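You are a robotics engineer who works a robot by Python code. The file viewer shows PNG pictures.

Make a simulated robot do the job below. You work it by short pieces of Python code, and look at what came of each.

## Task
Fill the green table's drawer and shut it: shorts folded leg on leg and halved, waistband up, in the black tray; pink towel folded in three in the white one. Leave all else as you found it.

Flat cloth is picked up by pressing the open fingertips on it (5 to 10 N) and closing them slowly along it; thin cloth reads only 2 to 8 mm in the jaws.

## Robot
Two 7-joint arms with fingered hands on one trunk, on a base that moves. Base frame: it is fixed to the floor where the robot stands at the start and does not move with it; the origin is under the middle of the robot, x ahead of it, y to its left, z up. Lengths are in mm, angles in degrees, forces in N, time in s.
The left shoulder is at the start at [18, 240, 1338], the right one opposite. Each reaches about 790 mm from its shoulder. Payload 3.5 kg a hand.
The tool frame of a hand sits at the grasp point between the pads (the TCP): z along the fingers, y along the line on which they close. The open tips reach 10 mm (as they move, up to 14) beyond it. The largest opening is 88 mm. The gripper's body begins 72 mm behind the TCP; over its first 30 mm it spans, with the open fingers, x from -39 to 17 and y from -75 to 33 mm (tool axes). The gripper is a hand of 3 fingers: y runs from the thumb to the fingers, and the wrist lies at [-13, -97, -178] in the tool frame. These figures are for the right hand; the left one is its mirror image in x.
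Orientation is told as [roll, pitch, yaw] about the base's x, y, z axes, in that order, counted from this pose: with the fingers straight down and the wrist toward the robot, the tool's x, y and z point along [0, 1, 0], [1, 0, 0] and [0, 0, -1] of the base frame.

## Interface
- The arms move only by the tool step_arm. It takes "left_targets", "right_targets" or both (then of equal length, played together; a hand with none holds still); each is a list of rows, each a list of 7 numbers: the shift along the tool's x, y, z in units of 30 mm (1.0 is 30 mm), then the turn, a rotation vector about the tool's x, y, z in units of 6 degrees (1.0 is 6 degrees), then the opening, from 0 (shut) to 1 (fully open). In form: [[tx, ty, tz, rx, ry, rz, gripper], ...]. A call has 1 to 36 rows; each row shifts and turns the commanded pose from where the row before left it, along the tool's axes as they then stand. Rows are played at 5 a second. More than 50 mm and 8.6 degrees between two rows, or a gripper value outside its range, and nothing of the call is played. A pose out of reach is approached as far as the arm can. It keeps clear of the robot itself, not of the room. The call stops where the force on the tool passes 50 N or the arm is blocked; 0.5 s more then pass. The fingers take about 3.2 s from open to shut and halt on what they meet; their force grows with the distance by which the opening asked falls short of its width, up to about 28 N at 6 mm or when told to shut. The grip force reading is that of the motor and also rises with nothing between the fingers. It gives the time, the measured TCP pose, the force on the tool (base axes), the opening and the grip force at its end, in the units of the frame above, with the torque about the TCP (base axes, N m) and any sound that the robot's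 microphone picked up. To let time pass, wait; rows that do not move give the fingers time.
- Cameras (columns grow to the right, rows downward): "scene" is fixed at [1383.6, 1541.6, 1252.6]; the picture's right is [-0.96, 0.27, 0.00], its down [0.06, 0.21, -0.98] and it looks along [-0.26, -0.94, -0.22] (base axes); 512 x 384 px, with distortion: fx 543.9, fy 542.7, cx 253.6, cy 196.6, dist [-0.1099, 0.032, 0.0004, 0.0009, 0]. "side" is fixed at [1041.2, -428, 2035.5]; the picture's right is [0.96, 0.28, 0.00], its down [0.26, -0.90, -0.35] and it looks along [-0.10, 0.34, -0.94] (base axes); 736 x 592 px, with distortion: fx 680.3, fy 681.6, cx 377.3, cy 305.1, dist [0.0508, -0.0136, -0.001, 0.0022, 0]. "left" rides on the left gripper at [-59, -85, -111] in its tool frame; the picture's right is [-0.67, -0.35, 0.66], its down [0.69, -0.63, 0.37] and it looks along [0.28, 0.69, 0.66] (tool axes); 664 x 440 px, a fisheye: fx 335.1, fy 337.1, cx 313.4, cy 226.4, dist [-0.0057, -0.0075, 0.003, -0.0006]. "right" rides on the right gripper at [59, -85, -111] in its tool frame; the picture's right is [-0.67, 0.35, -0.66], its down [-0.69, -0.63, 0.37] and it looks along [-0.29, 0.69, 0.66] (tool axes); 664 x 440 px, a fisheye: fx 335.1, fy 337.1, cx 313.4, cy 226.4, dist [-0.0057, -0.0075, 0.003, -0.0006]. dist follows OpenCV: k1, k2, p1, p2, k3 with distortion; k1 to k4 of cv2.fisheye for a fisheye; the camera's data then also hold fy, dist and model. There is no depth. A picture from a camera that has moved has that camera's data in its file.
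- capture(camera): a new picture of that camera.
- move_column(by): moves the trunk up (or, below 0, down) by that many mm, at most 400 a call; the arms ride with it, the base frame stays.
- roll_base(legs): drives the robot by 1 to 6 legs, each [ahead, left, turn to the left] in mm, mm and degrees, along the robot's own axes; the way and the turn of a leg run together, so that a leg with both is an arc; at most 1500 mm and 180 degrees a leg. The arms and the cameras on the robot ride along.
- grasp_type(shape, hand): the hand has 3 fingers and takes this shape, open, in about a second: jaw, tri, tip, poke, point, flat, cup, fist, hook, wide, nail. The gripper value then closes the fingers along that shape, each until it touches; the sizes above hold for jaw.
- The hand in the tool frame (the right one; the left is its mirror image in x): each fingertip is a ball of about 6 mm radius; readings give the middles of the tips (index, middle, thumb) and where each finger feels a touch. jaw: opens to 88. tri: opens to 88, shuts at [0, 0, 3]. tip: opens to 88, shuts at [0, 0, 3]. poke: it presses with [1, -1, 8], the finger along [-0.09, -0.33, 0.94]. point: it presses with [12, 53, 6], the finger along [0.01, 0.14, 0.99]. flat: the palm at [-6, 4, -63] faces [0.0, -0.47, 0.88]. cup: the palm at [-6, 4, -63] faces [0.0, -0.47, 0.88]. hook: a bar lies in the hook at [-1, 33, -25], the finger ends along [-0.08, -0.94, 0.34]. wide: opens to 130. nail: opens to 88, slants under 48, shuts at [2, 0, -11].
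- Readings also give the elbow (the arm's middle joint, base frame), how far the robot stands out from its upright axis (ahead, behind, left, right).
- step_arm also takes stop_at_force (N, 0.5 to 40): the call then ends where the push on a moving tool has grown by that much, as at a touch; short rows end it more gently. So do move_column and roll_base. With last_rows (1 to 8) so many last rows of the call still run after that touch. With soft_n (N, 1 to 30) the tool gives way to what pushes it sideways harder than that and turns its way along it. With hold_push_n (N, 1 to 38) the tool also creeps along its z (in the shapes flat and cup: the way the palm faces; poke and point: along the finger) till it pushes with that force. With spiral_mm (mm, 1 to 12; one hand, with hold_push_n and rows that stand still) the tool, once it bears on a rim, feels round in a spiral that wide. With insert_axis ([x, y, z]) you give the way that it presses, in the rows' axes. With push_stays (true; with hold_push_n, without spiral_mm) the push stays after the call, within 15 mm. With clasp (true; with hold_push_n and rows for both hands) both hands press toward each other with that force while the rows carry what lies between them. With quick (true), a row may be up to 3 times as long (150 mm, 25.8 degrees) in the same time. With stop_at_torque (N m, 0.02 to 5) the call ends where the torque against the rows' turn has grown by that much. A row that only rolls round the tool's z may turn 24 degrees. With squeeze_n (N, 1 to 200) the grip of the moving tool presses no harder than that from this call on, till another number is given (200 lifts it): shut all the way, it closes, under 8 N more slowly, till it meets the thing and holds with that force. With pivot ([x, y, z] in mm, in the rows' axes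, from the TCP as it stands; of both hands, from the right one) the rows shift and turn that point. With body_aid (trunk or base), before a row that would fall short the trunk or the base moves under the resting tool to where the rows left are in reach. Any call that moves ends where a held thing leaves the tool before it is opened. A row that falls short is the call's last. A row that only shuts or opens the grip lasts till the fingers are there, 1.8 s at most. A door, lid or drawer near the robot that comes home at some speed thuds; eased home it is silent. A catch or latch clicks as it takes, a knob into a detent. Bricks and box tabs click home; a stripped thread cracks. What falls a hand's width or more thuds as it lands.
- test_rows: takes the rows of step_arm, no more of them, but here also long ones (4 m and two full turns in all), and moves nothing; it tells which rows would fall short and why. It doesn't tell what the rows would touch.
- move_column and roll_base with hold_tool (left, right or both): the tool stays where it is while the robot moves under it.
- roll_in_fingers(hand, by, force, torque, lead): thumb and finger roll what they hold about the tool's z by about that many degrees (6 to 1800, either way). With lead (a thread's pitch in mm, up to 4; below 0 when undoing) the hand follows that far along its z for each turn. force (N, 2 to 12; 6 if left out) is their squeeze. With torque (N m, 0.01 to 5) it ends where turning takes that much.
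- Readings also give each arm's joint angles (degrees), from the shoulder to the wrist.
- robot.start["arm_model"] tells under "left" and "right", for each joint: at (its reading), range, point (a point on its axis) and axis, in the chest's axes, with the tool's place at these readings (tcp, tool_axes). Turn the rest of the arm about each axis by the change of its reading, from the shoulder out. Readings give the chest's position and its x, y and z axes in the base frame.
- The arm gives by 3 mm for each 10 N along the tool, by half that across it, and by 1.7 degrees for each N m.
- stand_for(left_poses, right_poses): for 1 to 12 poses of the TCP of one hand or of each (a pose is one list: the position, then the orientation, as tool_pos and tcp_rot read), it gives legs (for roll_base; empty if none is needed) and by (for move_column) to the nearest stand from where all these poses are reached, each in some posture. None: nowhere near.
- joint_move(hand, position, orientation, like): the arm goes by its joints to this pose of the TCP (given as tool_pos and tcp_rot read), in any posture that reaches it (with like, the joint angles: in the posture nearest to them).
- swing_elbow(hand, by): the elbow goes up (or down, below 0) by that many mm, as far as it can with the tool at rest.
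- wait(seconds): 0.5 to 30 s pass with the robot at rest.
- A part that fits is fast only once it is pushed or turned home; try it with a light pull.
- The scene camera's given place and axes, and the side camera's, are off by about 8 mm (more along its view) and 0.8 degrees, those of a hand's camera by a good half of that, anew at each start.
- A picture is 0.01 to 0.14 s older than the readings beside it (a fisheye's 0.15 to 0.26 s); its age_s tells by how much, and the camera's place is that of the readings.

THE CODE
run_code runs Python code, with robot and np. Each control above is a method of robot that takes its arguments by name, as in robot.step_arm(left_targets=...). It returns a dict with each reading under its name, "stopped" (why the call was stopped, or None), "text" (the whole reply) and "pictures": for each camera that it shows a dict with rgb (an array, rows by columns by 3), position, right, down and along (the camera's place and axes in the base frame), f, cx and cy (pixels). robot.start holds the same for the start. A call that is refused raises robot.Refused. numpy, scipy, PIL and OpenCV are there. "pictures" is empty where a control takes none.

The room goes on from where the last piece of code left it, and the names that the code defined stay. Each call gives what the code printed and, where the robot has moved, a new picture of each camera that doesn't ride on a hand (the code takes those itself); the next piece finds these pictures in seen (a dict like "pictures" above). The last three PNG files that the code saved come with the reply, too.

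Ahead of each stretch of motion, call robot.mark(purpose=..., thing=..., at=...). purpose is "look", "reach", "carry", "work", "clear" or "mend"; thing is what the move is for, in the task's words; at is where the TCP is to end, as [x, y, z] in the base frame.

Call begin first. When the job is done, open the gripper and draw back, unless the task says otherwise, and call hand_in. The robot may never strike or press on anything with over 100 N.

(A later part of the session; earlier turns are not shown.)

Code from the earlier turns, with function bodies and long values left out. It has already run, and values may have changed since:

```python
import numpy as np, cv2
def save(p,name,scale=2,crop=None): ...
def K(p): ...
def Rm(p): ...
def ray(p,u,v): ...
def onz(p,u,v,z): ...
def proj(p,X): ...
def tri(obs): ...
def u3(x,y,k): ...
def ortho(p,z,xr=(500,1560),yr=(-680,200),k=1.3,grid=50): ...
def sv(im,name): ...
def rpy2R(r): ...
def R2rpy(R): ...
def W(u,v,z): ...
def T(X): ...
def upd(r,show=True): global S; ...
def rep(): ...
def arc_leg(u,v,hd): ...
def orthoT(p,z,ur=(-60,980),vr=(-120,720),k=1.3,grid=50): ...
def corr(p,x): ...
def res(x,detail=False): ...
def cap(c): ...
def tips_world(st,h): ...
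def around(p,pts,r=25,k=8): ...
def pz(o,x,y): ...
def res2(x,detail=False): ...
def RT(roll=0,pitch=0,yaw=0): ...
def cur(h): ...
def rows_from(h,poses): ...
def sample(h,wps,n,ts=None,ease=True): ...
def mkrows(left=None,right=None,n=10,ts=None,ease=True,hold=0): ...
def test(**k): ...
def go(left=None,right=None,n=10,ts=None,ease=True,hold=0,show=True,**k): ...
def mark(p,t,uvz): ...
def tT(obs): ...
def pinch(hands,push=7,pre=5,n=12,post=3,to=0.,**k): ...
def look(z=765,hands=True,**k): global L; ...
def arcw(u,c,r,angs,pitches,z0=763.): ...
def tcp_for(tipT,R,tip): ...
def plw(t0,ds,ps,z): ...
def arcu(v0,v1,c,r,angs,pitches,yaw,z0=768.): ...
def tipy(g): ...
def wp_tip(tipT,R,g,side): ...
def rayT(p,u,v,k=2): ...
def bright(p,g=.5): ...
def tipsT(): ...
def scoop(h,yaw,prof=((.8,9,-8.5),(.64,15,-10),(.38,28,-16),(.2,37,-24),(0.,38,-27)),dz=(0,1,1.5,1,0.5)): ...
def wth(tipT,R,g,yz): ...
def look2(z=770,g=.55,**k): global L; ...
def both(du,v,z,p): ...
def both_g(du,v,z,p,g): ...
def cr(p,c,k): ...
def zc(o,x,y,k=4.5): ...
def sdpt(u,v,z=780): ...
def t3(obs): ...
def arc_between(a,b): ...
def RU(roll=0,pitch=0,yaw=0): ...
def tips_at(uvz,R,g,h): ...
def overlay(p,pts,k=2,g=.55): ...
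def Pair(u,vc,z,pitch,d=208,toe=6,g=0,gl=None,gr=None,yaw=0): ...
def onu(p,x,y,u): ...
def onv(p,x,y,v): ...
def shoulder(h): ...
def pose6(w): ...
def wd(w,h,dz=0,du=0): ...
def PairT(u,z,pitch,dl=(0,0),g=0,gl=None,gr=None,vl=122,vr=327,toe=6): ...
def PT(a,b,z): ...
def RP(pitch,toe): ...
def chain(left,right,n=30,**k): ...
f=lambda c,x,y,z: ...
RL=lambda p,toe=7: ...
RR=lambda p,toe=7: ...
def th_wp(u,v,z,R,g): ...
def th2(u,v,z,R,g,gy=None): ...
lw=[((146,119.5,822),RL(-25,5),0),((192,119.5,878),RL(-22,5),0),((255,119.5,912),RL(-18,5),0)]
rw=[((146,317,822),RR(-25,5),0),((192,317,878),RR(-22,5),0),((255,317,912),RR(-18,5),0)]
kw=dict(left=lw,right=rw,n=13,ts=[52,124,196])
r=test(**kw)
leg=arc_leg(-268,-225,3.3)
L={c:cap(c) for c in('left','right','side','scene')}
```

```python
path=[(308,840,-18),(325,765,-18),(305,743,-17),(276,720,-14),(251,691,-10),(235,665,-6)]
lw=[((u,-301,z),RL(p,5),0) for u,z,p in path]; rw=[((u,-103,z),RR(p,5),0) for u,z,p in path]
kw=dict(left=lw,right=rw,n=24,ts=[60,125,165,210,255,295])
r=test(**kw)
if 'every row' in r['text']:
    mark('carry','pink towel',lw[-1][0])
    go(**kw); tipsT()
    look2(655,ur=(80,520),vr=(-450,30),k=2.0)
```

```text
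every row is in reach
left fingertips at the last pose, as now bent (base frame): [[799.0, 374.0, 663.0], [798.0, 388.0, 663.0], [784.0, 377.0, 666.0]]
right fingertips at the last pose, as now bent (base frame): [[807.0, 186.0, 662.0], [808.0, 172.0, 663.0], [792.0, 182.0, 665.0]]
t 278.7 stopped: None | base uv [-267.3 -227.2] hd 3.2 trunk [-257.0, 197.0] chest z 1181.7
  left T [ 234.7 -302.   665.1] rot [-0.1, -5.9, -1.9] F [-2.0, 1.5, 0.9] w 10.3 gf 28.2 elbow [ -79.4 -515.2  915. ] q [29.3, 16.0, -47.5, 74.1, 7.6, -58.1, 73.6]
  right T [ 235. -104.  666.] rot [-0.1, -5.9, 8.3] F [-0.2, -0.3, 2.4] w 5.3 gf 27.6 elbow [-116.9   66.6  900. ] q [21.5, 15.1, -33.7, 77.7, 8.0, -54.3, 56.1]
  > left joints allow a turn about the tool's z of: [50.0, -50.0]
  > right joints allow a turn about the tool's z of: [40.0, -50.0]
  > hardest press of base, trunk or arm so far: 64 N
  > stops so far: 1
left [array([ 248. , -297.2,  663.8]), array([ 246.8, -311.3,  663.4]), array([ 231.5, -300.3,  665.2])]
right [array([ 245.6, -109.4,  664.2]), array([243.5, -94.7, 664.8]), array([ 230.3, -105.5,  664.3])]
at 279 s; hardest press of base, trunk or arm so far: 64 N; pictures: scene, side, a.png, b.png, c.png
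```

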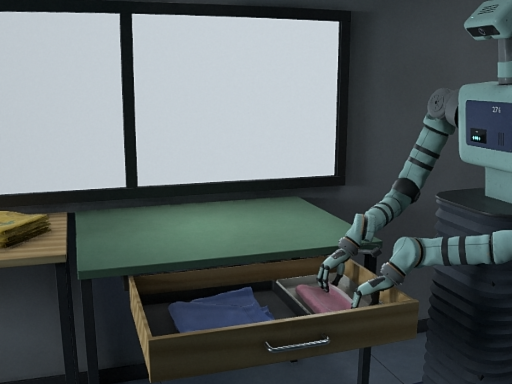

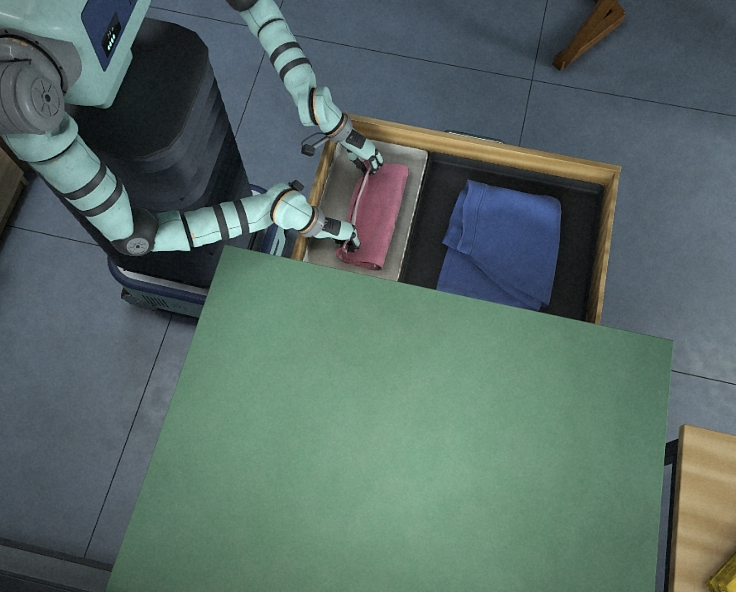

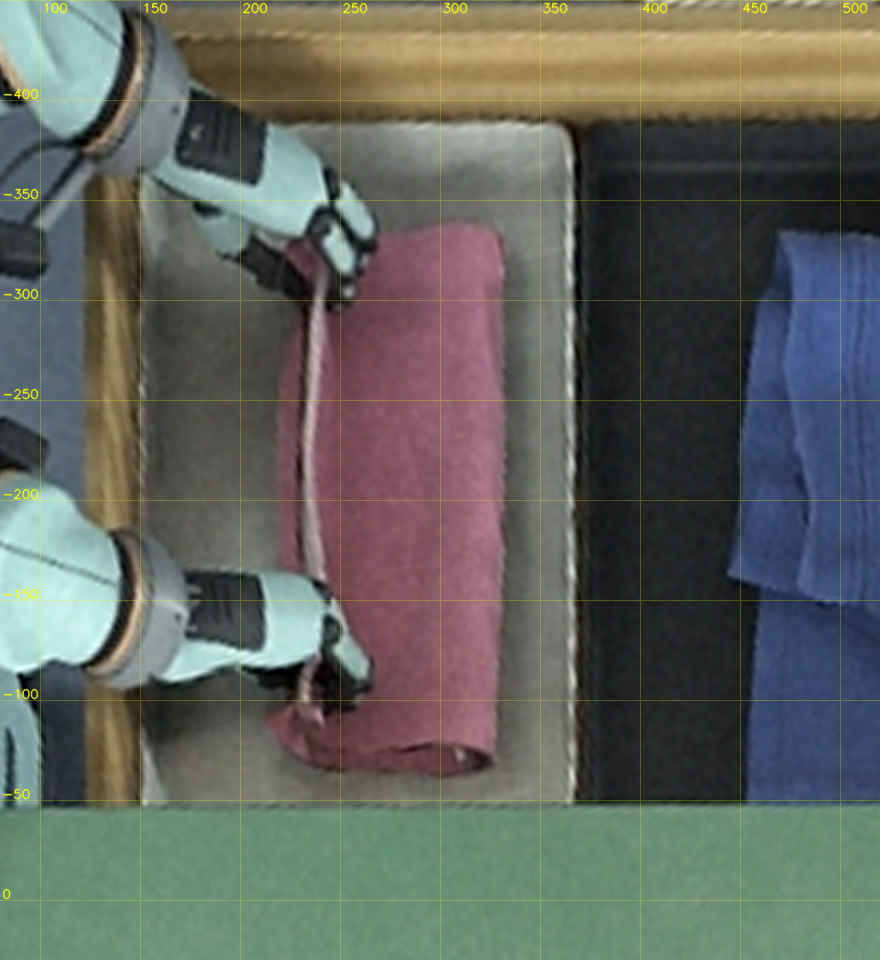

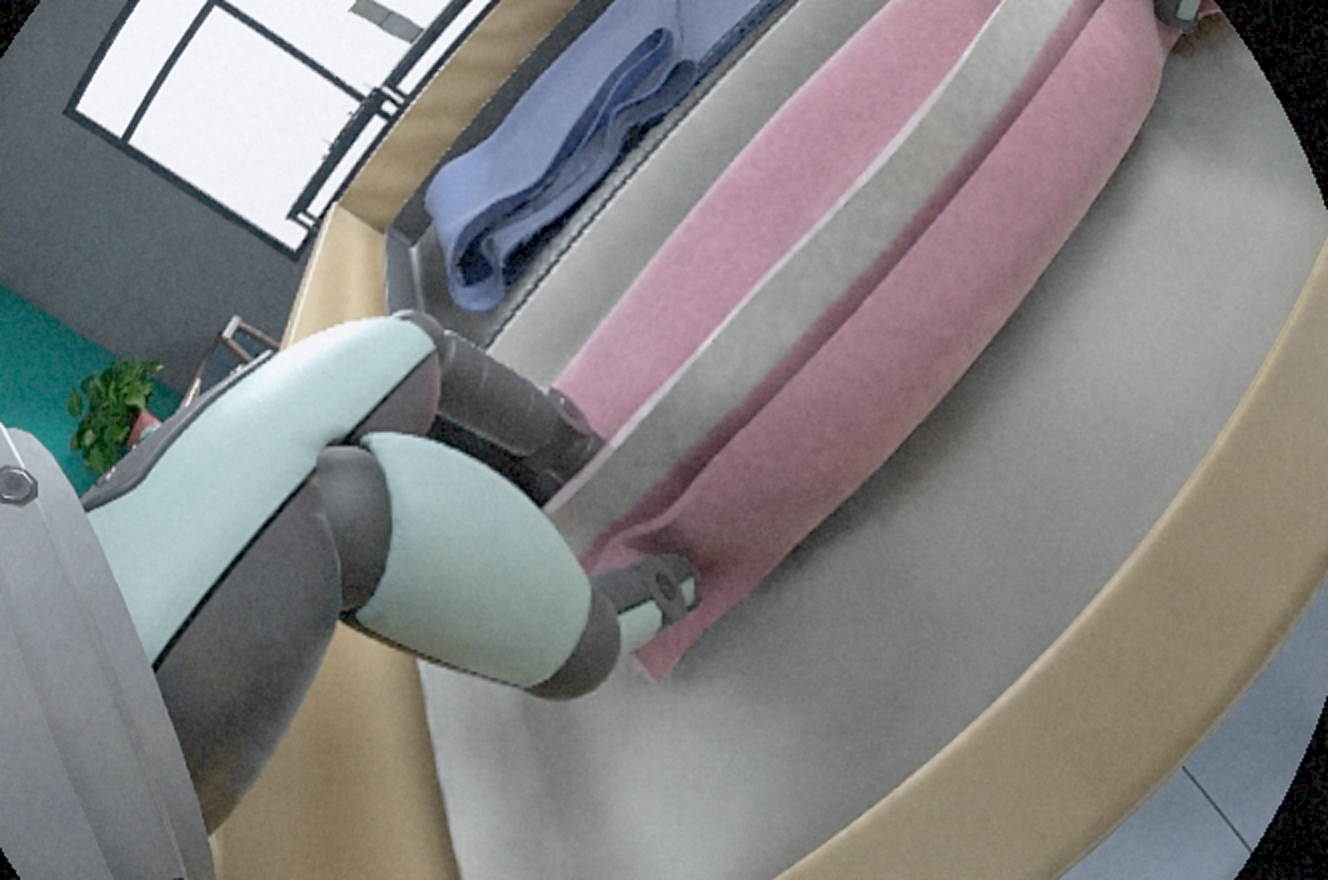

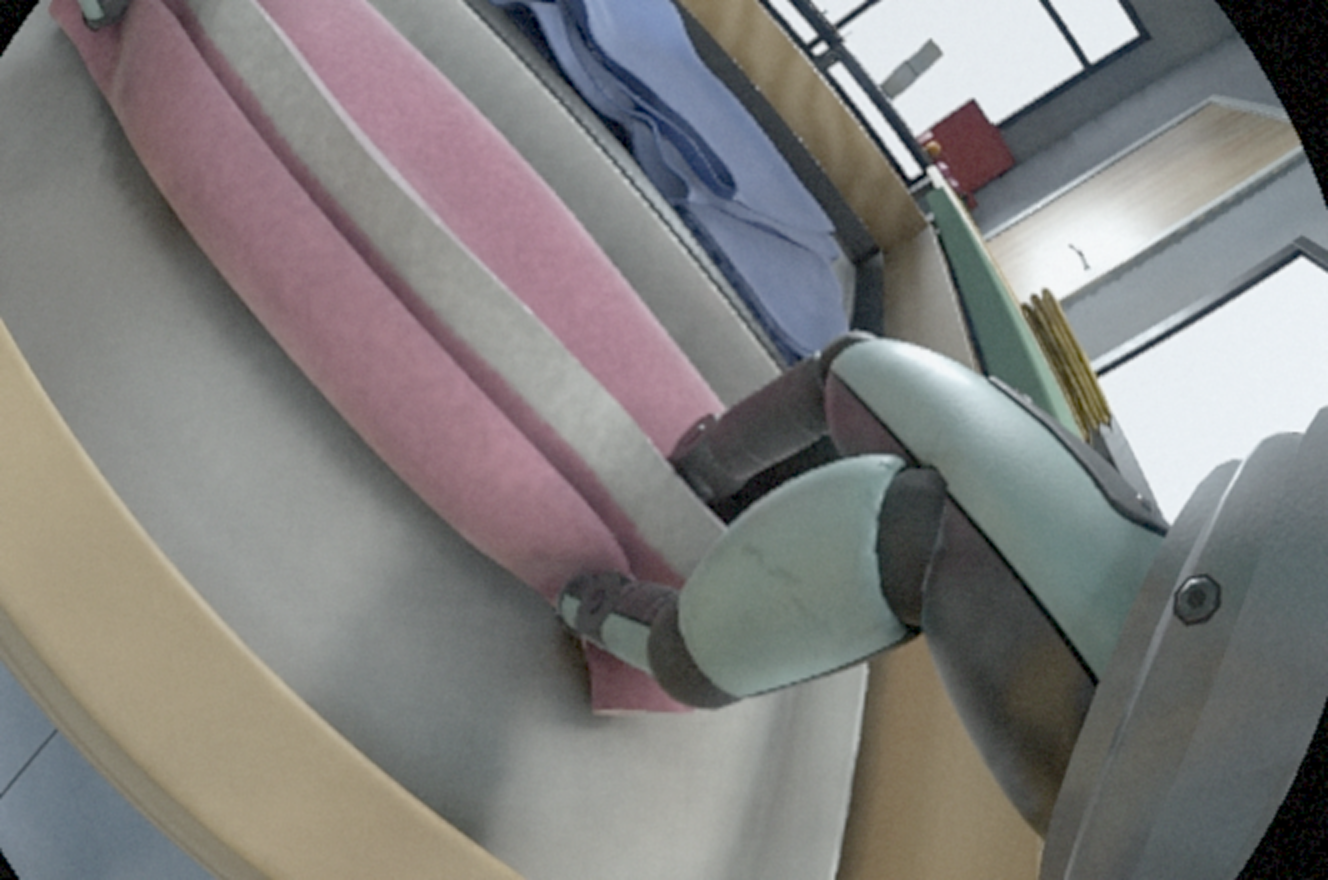

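```python
path=[(227,668,-3,.27),(215,672,2,.52),(213,700,4,.52)]
lw=[((u,-302,z),RL(p,5),g) for u,z,p,g in path]; rw=[((u,-104,z),RR(p,5),g) for u,z,p,g in path]
kw=dict(left=lw,right=rw,n=13,ts=[5,10,13],ease=False)
r=test(**kw)
if 'every row' in r['text']:
    mark('clear','pink towel',lw[-1][0])
    go(**kw); tipsT()
    look2(655,ur=(80,520),vr=(-450,30),k=2.0)
```

```text
every row is in reach
left fingertips at the last pose, as now bent (base frame): [[777.0, 373.0, 696.0], [775.0, 387.0, 696.0], [761.0, 376.0, 700.0]]
right fingertips at the last pose, as now bent (base frame): [[784.0, 185.0, 695.0], [784.0, 171.0, 695.0], [770.0, 181.0, 698.0]]
t 281.7 stopped: None | base uv [-267.3 -227.2] hd 3.2 trunk [-257.0, 197.0] chest z 1181.7
  left T [ 213.  -302.1  699.8] rot [0.1, 3.6, -1.8] F [1.5, 1.9, -1.7] w 44.2 gf 0.0 elbow [ -79.1 -520.2  916. ] q [29.0, 16.7, -42.8, 83.8, 25.0, -76.3, 68.6]
  right T [ 213.3 -103.9  698.8] rot [0.1, 3.6, 8.3] F [-0.3, -1.7, -0.7] w 44.2 gf 0.0 elbow [-116.    68.6  901. ] q [21.4, 15.1, -29.8, 86.9, 23.9, -74.2, 53.4]
  > left joints allow a turn about the tool's z of: [110.0, -60.0]
  > right joints allow a turn about the tool's z of: [50.0, -120.0]
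  > hardest press of base, trunk or arm so far: 64 N
  > stops so far: 1
left [array([ 241.1, -295.5,  695.4]), array([ 242.4, -308.7,  694.9]), array([ 184.1, -304.6,  698.4])]
right [array([ 241.9, -110.8,  694.3]), array([242.9, -96.9, 694.4]), array([ 184.6, -101.7,  698. ])]
at 282 s; hardest press of base, trunk or arm so far: 64 N; pictures: scene, side, a.png, b.png, c.png
```

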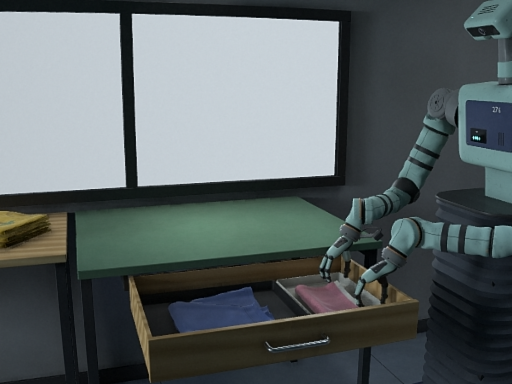

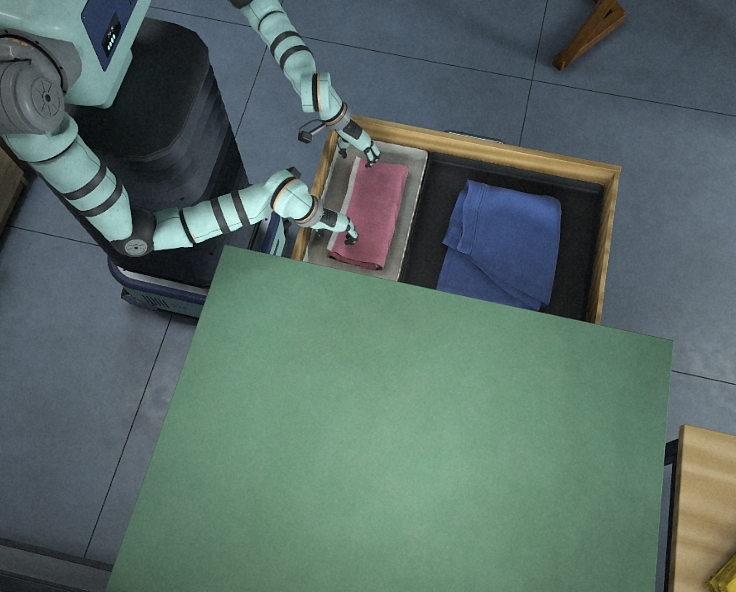

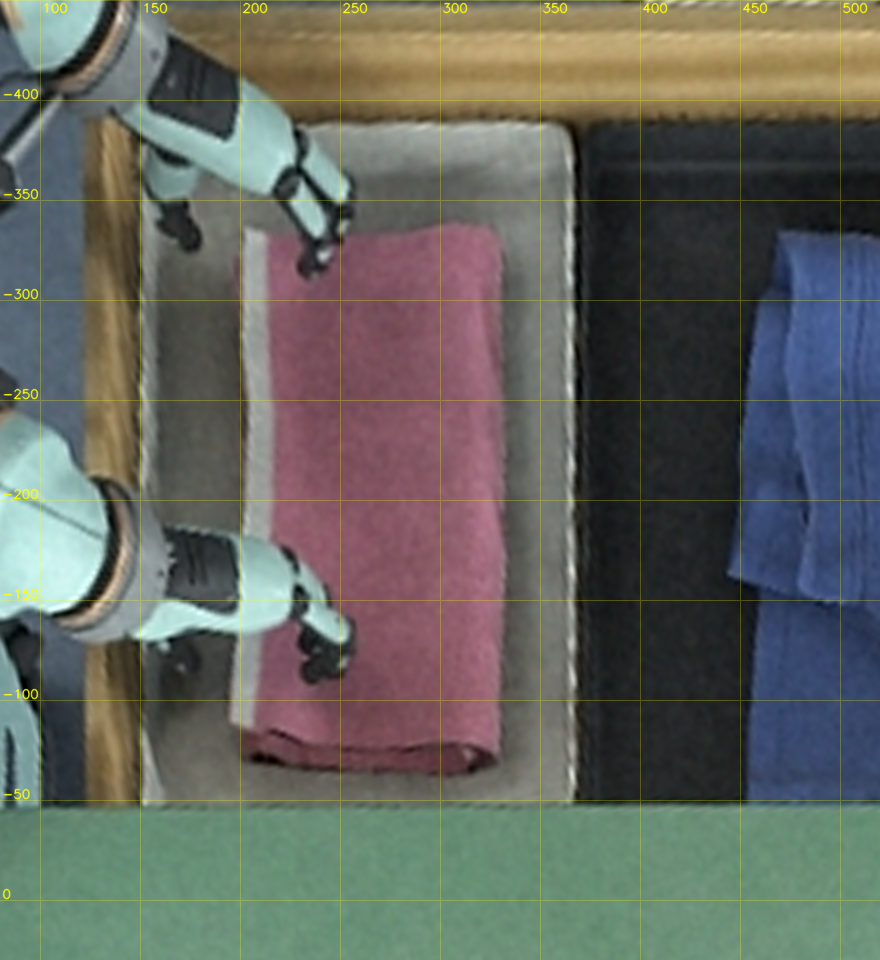

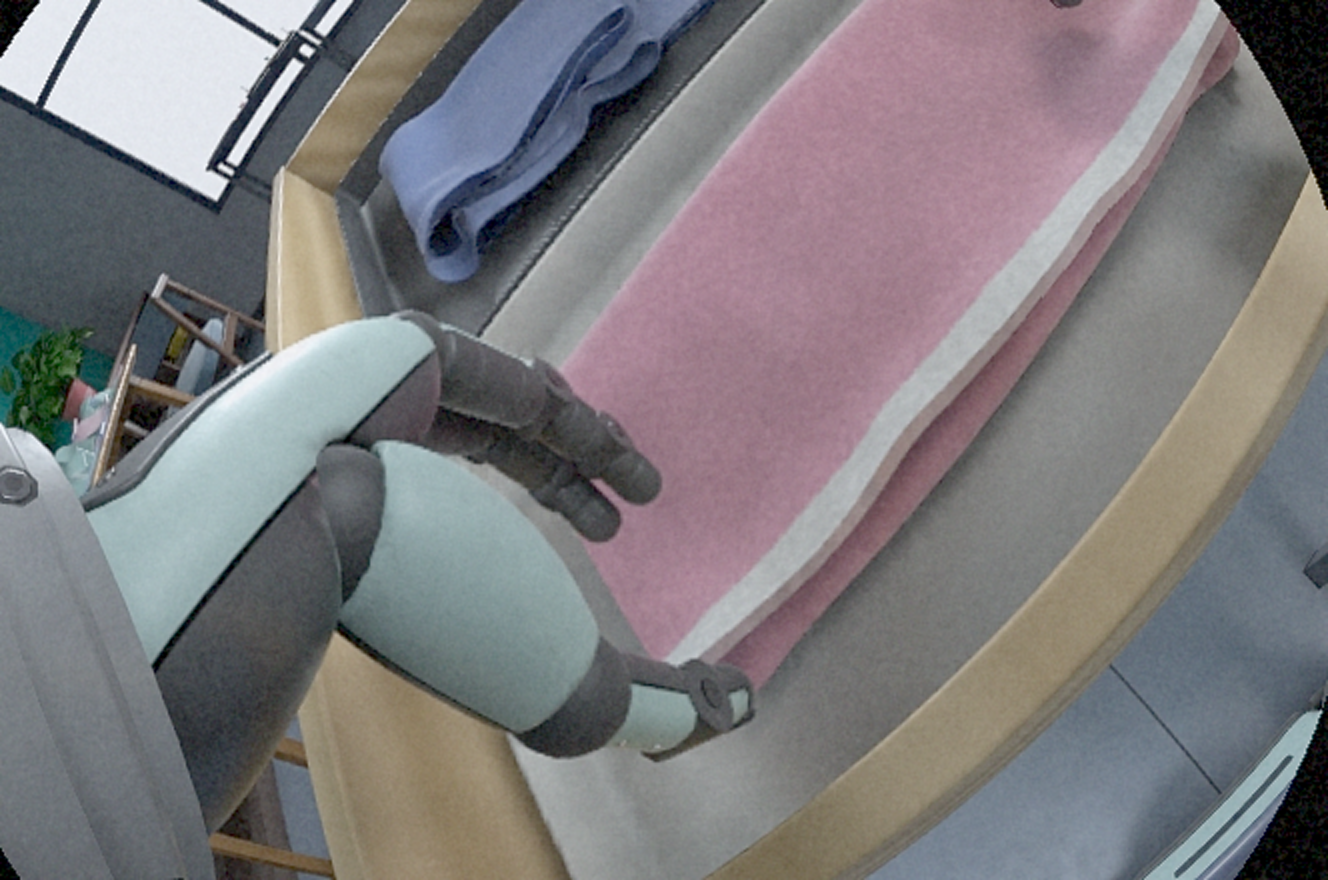

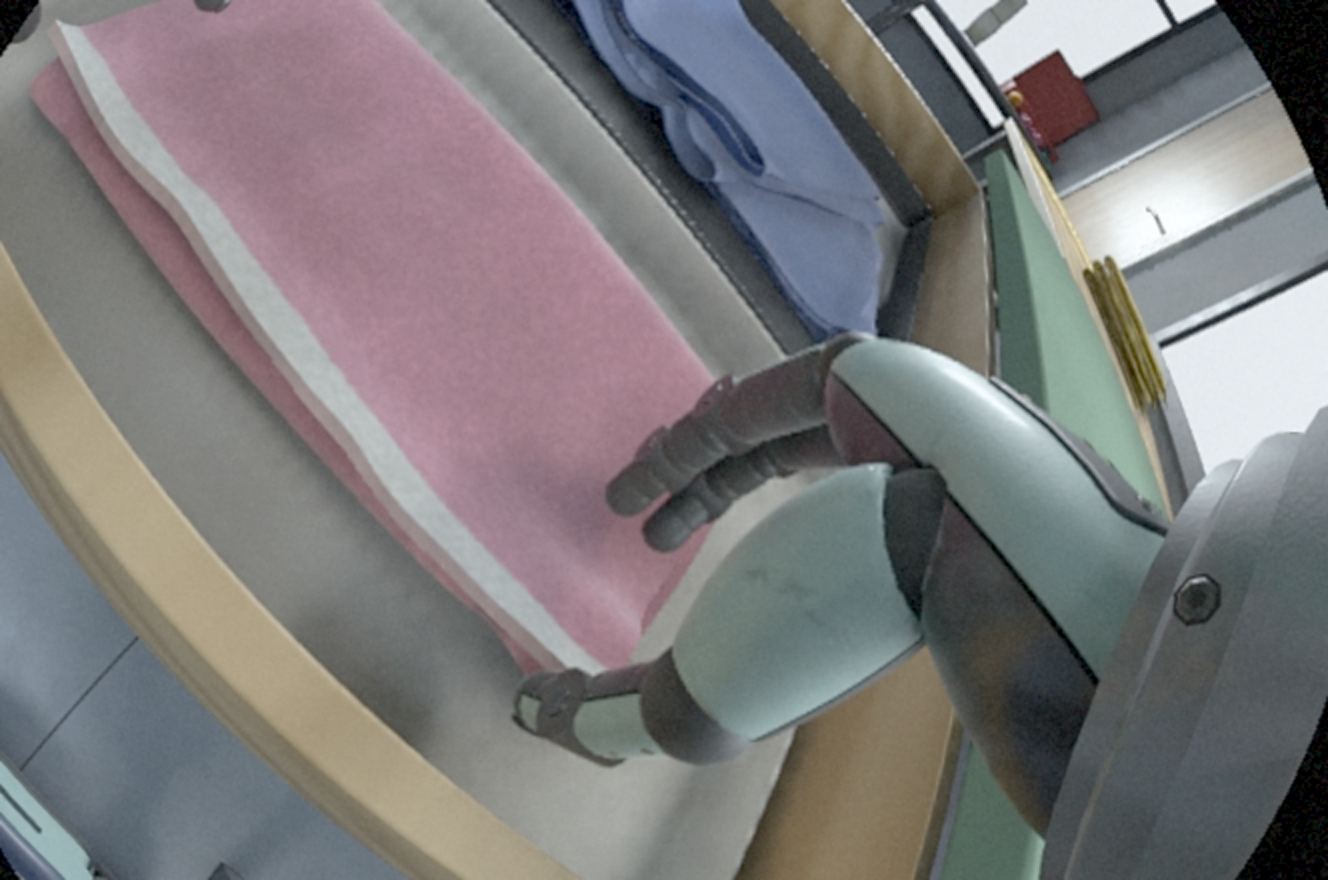

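```python
RPu=RU(0,-48,-45)
lw=[((213,-306,765),RU(0,-3,-10),.42),((214,-370,785),RU(0,-25,-27),.2),((215,-445,772),RPu,0)]
rw=[((213,-104,775),RR(2,6),.52),((200,-85,860),RR(-5,6),.52),((185,-50,930),RR(-12,6),.52)]
kw=dict(left=lw,right=rw,n=16,ts=[4,10,16])
r=test(**kw)
P=[(215,-415,695),(215,-19,695)]
print([ (np.round(T(W(*p)+RPu@np.array([13,-97,-178])))) for p in P])
if 'every row' in r['text']:
    mark('reach',"green table's drawer",(215,-445,697))
    go(**kw); tipsT()
    L={c:cap(c) for c in('left','right','side','scene')}
    sv(orthoT(L['side'],660,ur=(100,840),vr=(-470,0),k=1.7,grid=0),'a.png'); save(bright(L['left'],.6),'b.png',2);save(bright(L['right'],.6),'c.png',2)
```

```text
every row is in reach
left fingertips at the last pose, as now bent (base frame): [[771.0, 502.0, 791.0], [780.0, 513.0, 791.0], [745.0, 532.0, 748.0]]
right fingertips at the last pose, as now bent (base frame): [[778.0, 134.0, 934.0], [781.0, 121.0, 934.0], [723.0, 120.0, 922.0]]
[array([  85., -564.,  742.]), array([  85., -168.,  742.])]
t 285.3 stopped: None | base uv [-267.3 -227.2] hd 3.2 trunk [-257.0, 197.0] chest z 1181.0
  left T [ 215.1 -445.2  771.6] rot [-0.5, -48.1, -41.3] F [-1.1, -0.6, -1.7] w 0.0 gf 19.3 elbow [-153.9 -669.6  964. ] q [14.4, 46.5, -37.2, 80.1, -10.7, 34.7, 33.9]
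  right T [185.8 -51.4 931.2] rot [0.0, -11.7, 9.0] F [0.1, -2.0, -0.6] w 44.2 gf 0.1 elbow [-127.7   99.   904. ] q [18.4, 19.4, -13.2, 131.7, 43.1, -110.4, 58.1]
  > left joints allow a turn about the tool's z of: [210.0, -100.0]
  > right joints allow a turn about the tool's z of: [50.0, -300.0]
  > hardest press of base, trunk or arm so far: 64 N
  > stops so far: 1
left [array([ 215.7, -437.4,  771.7]), array([ 225. , -448.3,  771.9]), array([ 214.3, -445.5,  765.5])]
right [array([214.4, -58.7, 934.5]), array([215.6, -44.8, 934.6]), array([158.3, -49. , 922.8])]
at 285 s; hardest press of base, trunk or arm so far: 64 N; pictures: scene, side, a.png, b.png, c.png
```

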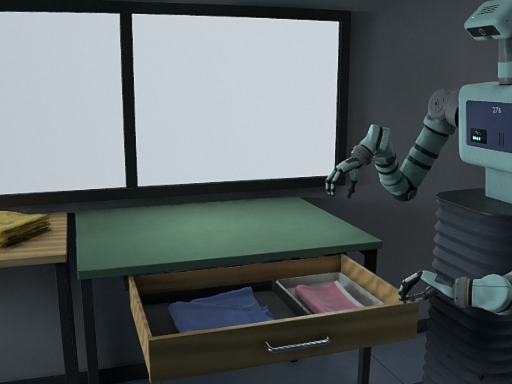

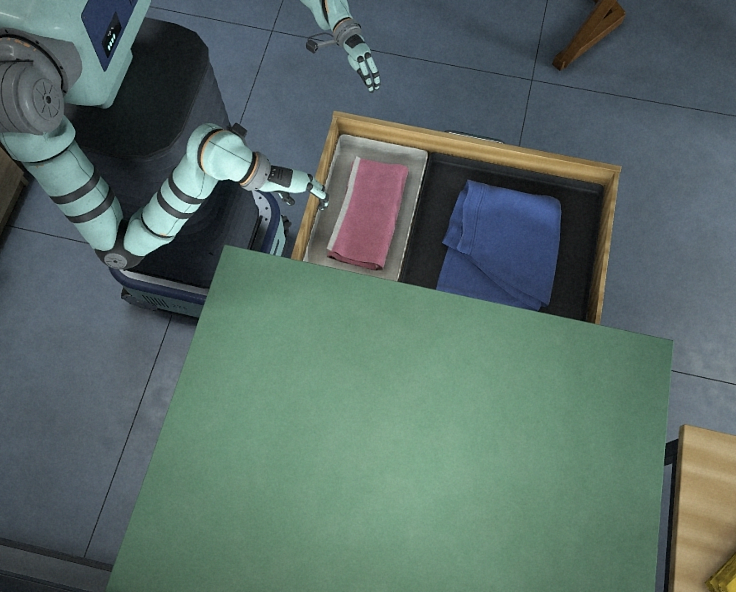

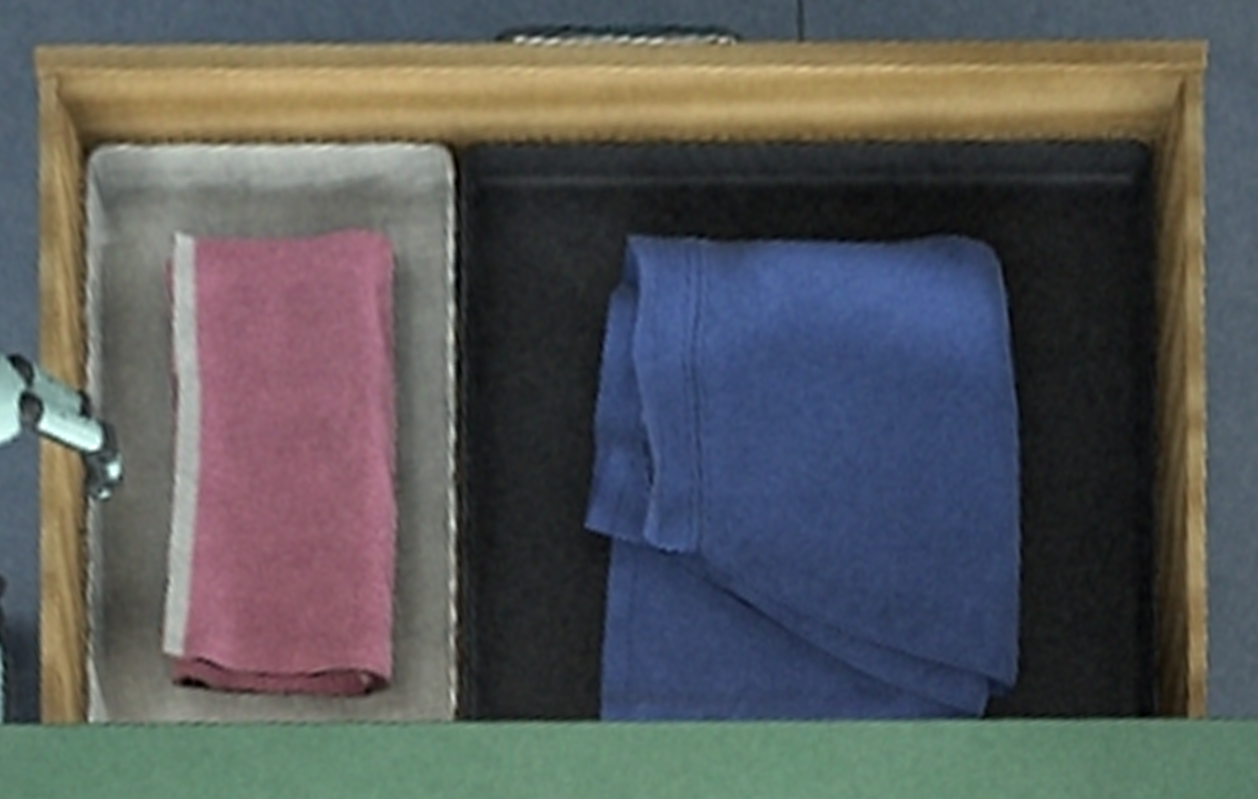

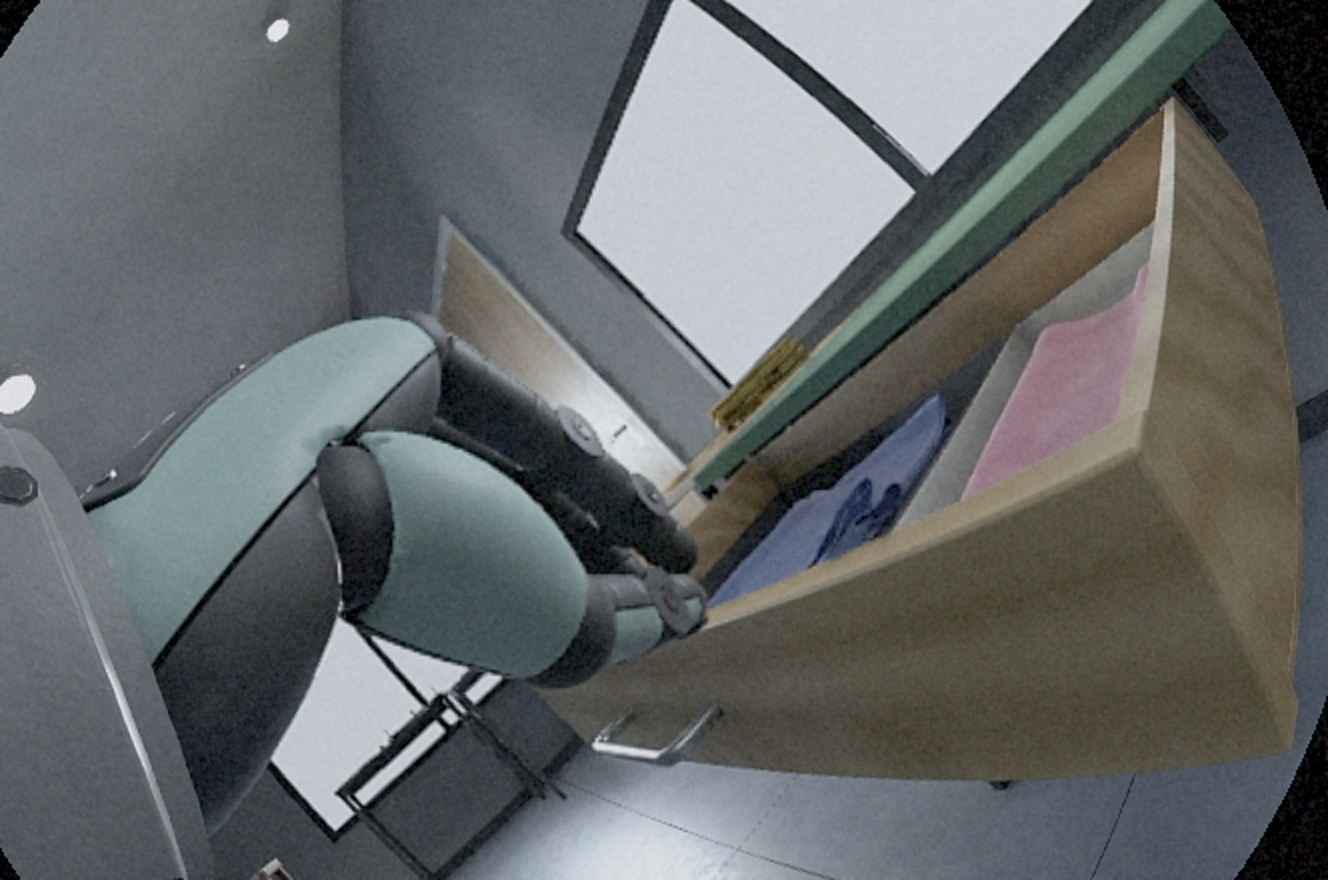

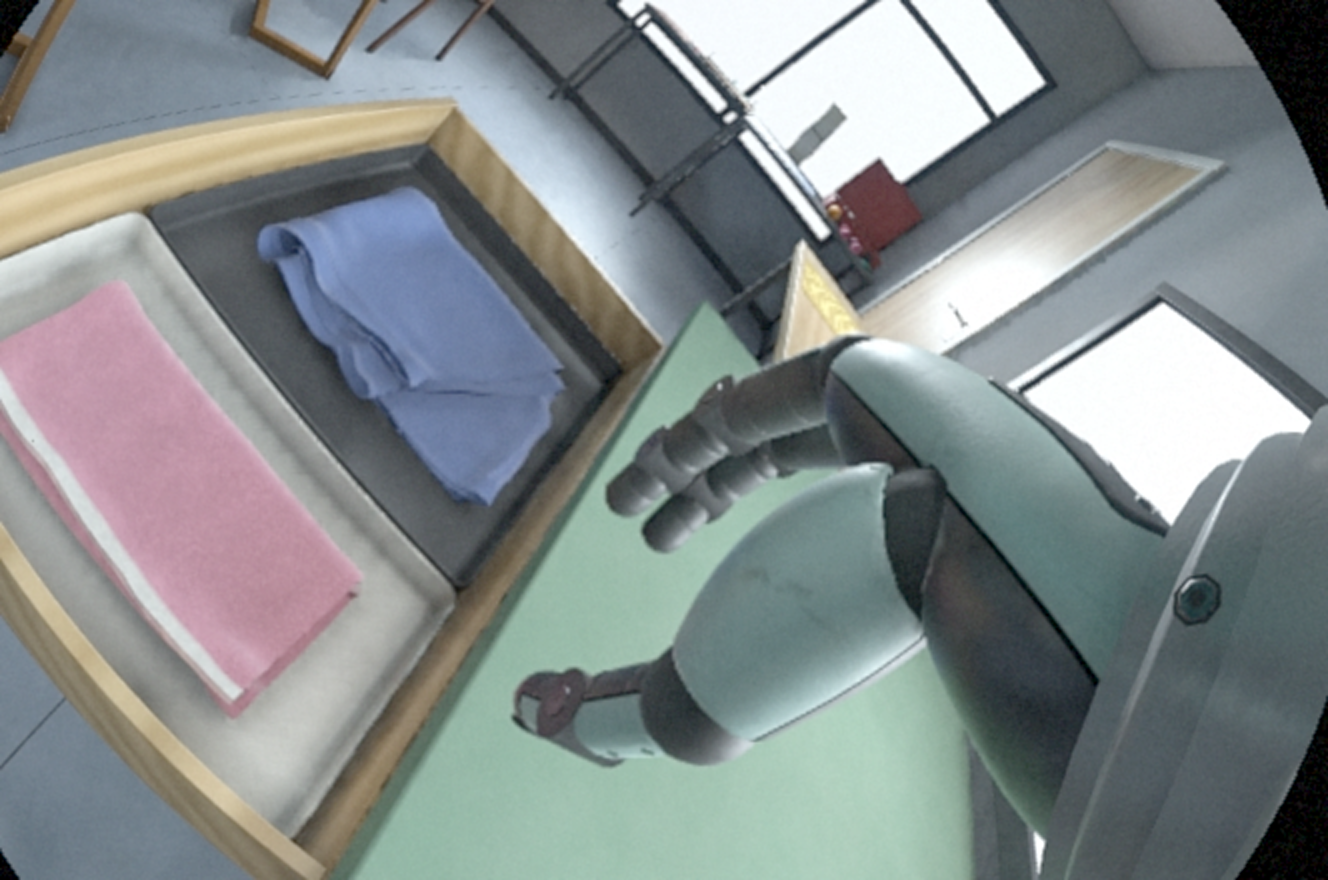

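```python
mark('reach',"green table's drawer",(215,-445,692))
upd(robot.move_column(by=-80))
print(chain([((215,-415,692),RPu,0),((215,-12,692),RPu,0)],None,n=30))
```

```text
t 286.8 stopped: None | base uv [-267.3 -227.2] hd 3.2 trunk [-177.0, 277.0] chest z 1097.4
  left T [ 214.  -445.2  692.6] rot [-0.6, -48.0, -41.2] F [1.0, -1.1, -1.7] w 0.0 gf 3.1 elbow [-149.  -685.4  885. ] q [13.6, 50.6, -35.0, 88.4, -5.0, 31.6, 29.9]
  right T [184.8 -51.4 852.5] rot [0.1, -11.7, 9.0] F [0.9, -3.4, -1.0] w 44.2 gf 0.1 elbow [-131.5   22.7  794. ] q [18.4, 3.6, -4.9, 138.5, 39.2, -117.6, 45.1]
  > hardest press of base, trunk or arm so far: 64 N
  > stops so far: 1
every row is in reach
left
at 287 s; hardest press of base, trunk or arm so far: 64 N; pictures: scene, side
```

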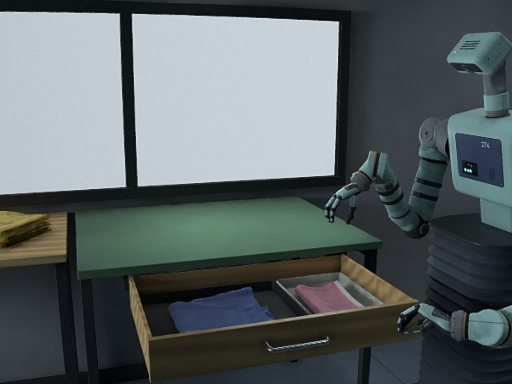

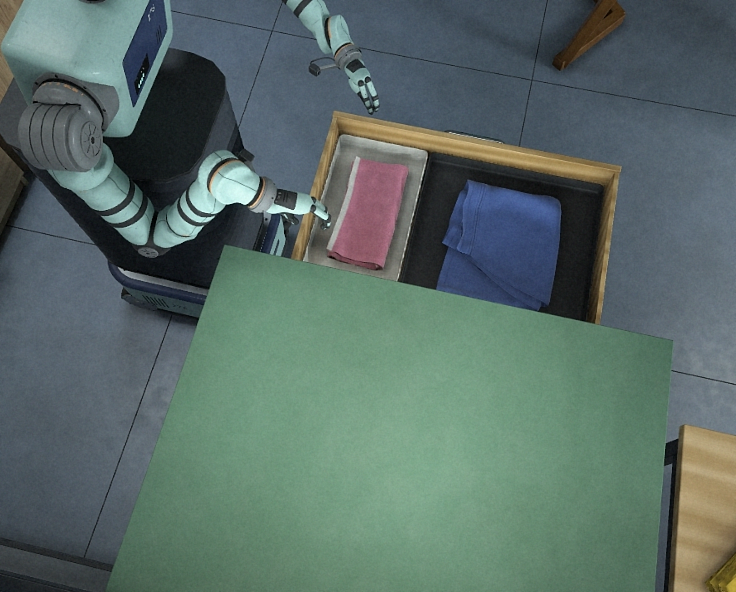

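```python
kw=dict(left=[((215,-408,692),RPu,0),((215,-62,692),RPu,0)],n=30,ts=[4,30])
r=test(**kw)
print(np.round(np.diff([T(p[0])[1] for p in sample('left',kw['left'],30,kw['ts'],True)]),1))
if 'every row' in r['text']:
    mark('work',"green table's drawer",(215,-21,692))
    go(**kw); tipsT()
    L={c:cap(c) for c in('left','right','side','scene')}
    save(bright(L['left'],.6),'b.png',2)
```

```text
every row is in reach
left fingertips at the last pose, as now bent (base frame): [[781.0, 131.0, 689.0], [789.0, 142.0, 689.0], [780.0, 139.0, 686.0]]
[ 5.7  6.5  7.5  8.7  9.9 10.8 11.5 12.3 12.9 13.6 14.2 14.7 15.2 15.6 16.  16.3 16.5 16.6 16.6 16.5 16.2 15.9 15.4 14.7 13.9 13.  11.9 10.6  9.2]
t 293.3 stopped: None | base uv [-267.3 -227.2] hd 3.2 trunk [-177.0, 277.0] chest z 1097.4
  left T [215.9 -63.1 689.9] rot [0.1, -47.7, -41.7] F [0.2, 6.2, 1.4] w 0.0 gf 3.1 elbow [-117.5 -406.2  803. ] q [23.6, -6.6, -36.9, 70.3, -14.4, 2.0, 14.5]
  right T [185.8 -51.2 850.5] rot [-0.1, -11.9, 9.0] F [-1.4, -2.6, 0.3] w 44.2 gf 0.0 elbow [-132.6   24.6  794. ] q [18.1, 4.1, -5.4, 138.3, 38.3, -116.5, 44.9]
  > left_touch: [[-6.6, -1.8, 5.2], -, -]
  > left joints allow a turn about the tool's z of: [150.0, 0.0]
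  > hardest press of base, trunk or arm so far: 64 N
  > stops so far: 1
left [array([211.7, -59.4, 687.8]), array([223.9, -67.3, 690.3]), array([215.1, -68. , 684.1])]
right [array([214.5, -58.5, 853.9]), array([215.7, -44.6, 854. ]), array([158.4, -48.8, 842. ])]
at 293 s; hardest press of base, trunk or arm so far: 64 N; pictures: scene, side, b.png
```

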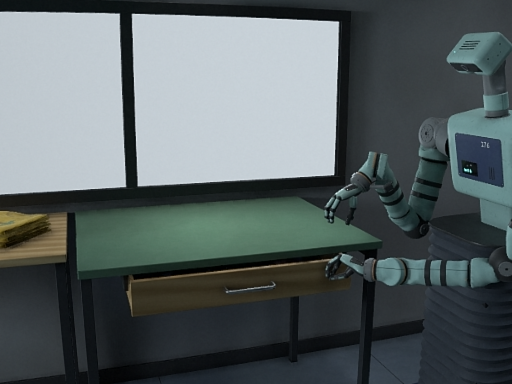

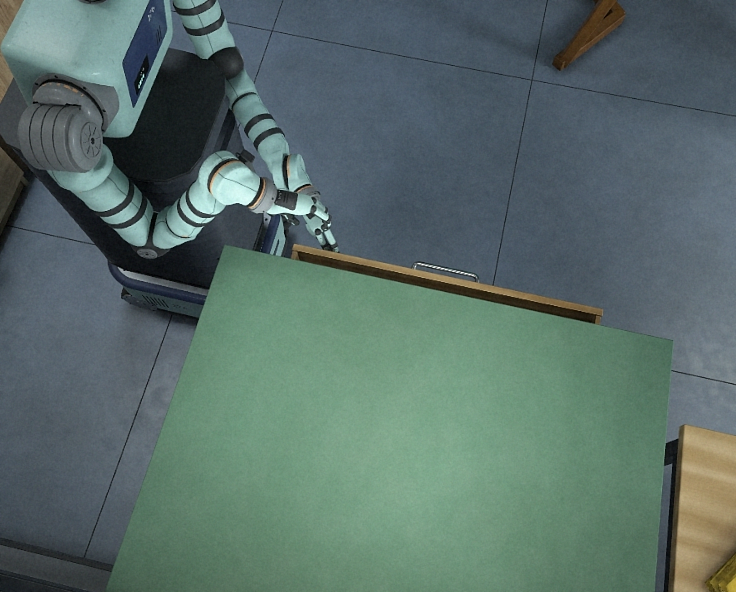

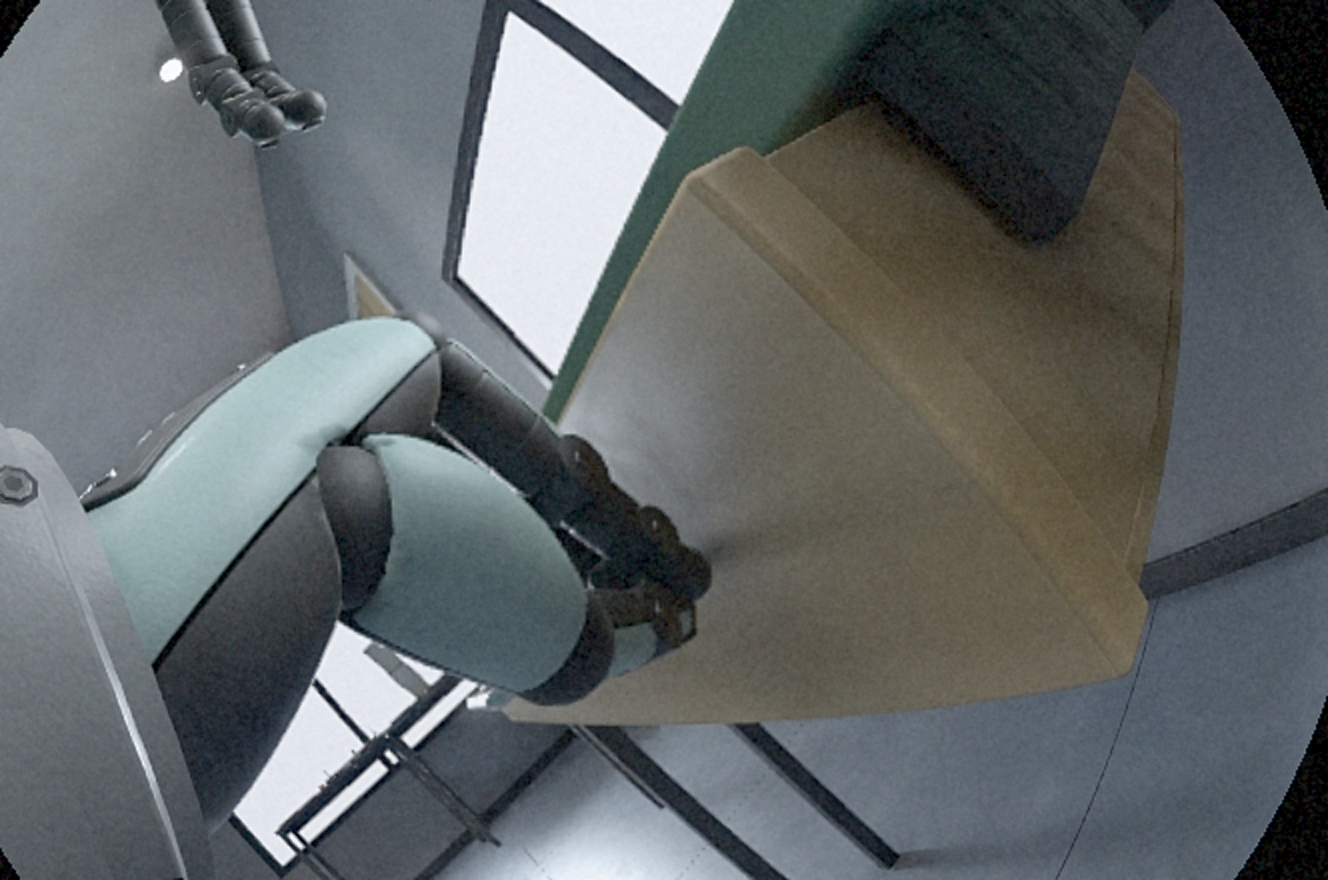

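```python
kw=dict(left=[((215,-6,691),RPu,0)],n=14,ease=False)
r=test(**kw)
if 'every row' in r['text']:
    go(**kw,stop_at_force=9); tipsT()
    L={c:cap(c) for c in('left','right','side','scene')}
    save(bright(L['left'],.6),'b.png',2)
    save(bright(L['side'],.8),'a.png',3,crop=(270,220,630,350))
    save(bright(L['scene'],.7),'c.png',4,crop=(100,230,390,330))
```

```text
every row is in reach
left fingertips at the last pose, as now bent (base frame): [[780.0, 77.0, 689.0], [791.0, 85.0, 692.0], [782.0, 85.0, 685.0]]
t 298.3 stopped: stopped in row 14 (left hand): the force on the tool changed by as much as was asked; the commanded pose now lies on the row's line, as far along as the tool got | base uv [-267.3 -227.2] hd 3.2 trunk [-177.0, 277.0] chest z 1097.1
  left T [216.1 -15.8 690.8] rot [0.3, -47.7, -41.9] F [0.1, 5.5, 0.5] w 0.0 gf 3.4 elbow [ -15.1 -411.5  847. ] q [47.7, 0.5, -71.7, 61.1, 95.3, 33.6, -72.8]
  right T [185.5 -50.7 851. ] rot [-0.1, -11.9, 9.0] F [-1.5, -0.8, 0.4] w 44.2 gf 0.1 elbow [-132.6   24.6  794. ] q [18.2, 4.0, -5.3, 138.5, 38.6, -116.8, 45.0]
  > left_touch: [[-7.3, -2.8, 6.0], -, -]
  > left joints allow a turn about the tool's z of: [100.0, -30.0]
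  > heard: thud
  > hardest press of base, trunk or arm so far: 64 N
  > stops so far: 1
  > stopped in row 14 (left hand): the force on the tool changed by as much as was asked; the commanded pose now lies on the row's line, as far along as the tool got
left [array([211.1, -14. , 687.1]), array([224.1, -19.9, 691.2]), array([215.4, -20.6, 685. ])]
right [array([214.2, -58. , 854.4]), array([215.4, -44.1, 854.5]), array([158.1, -48.3, 842.5])]
at 298 s; hardest press of base, trunk or arm so far: 64 N; pictures: scene, side, b.png, a.png, c.png
```

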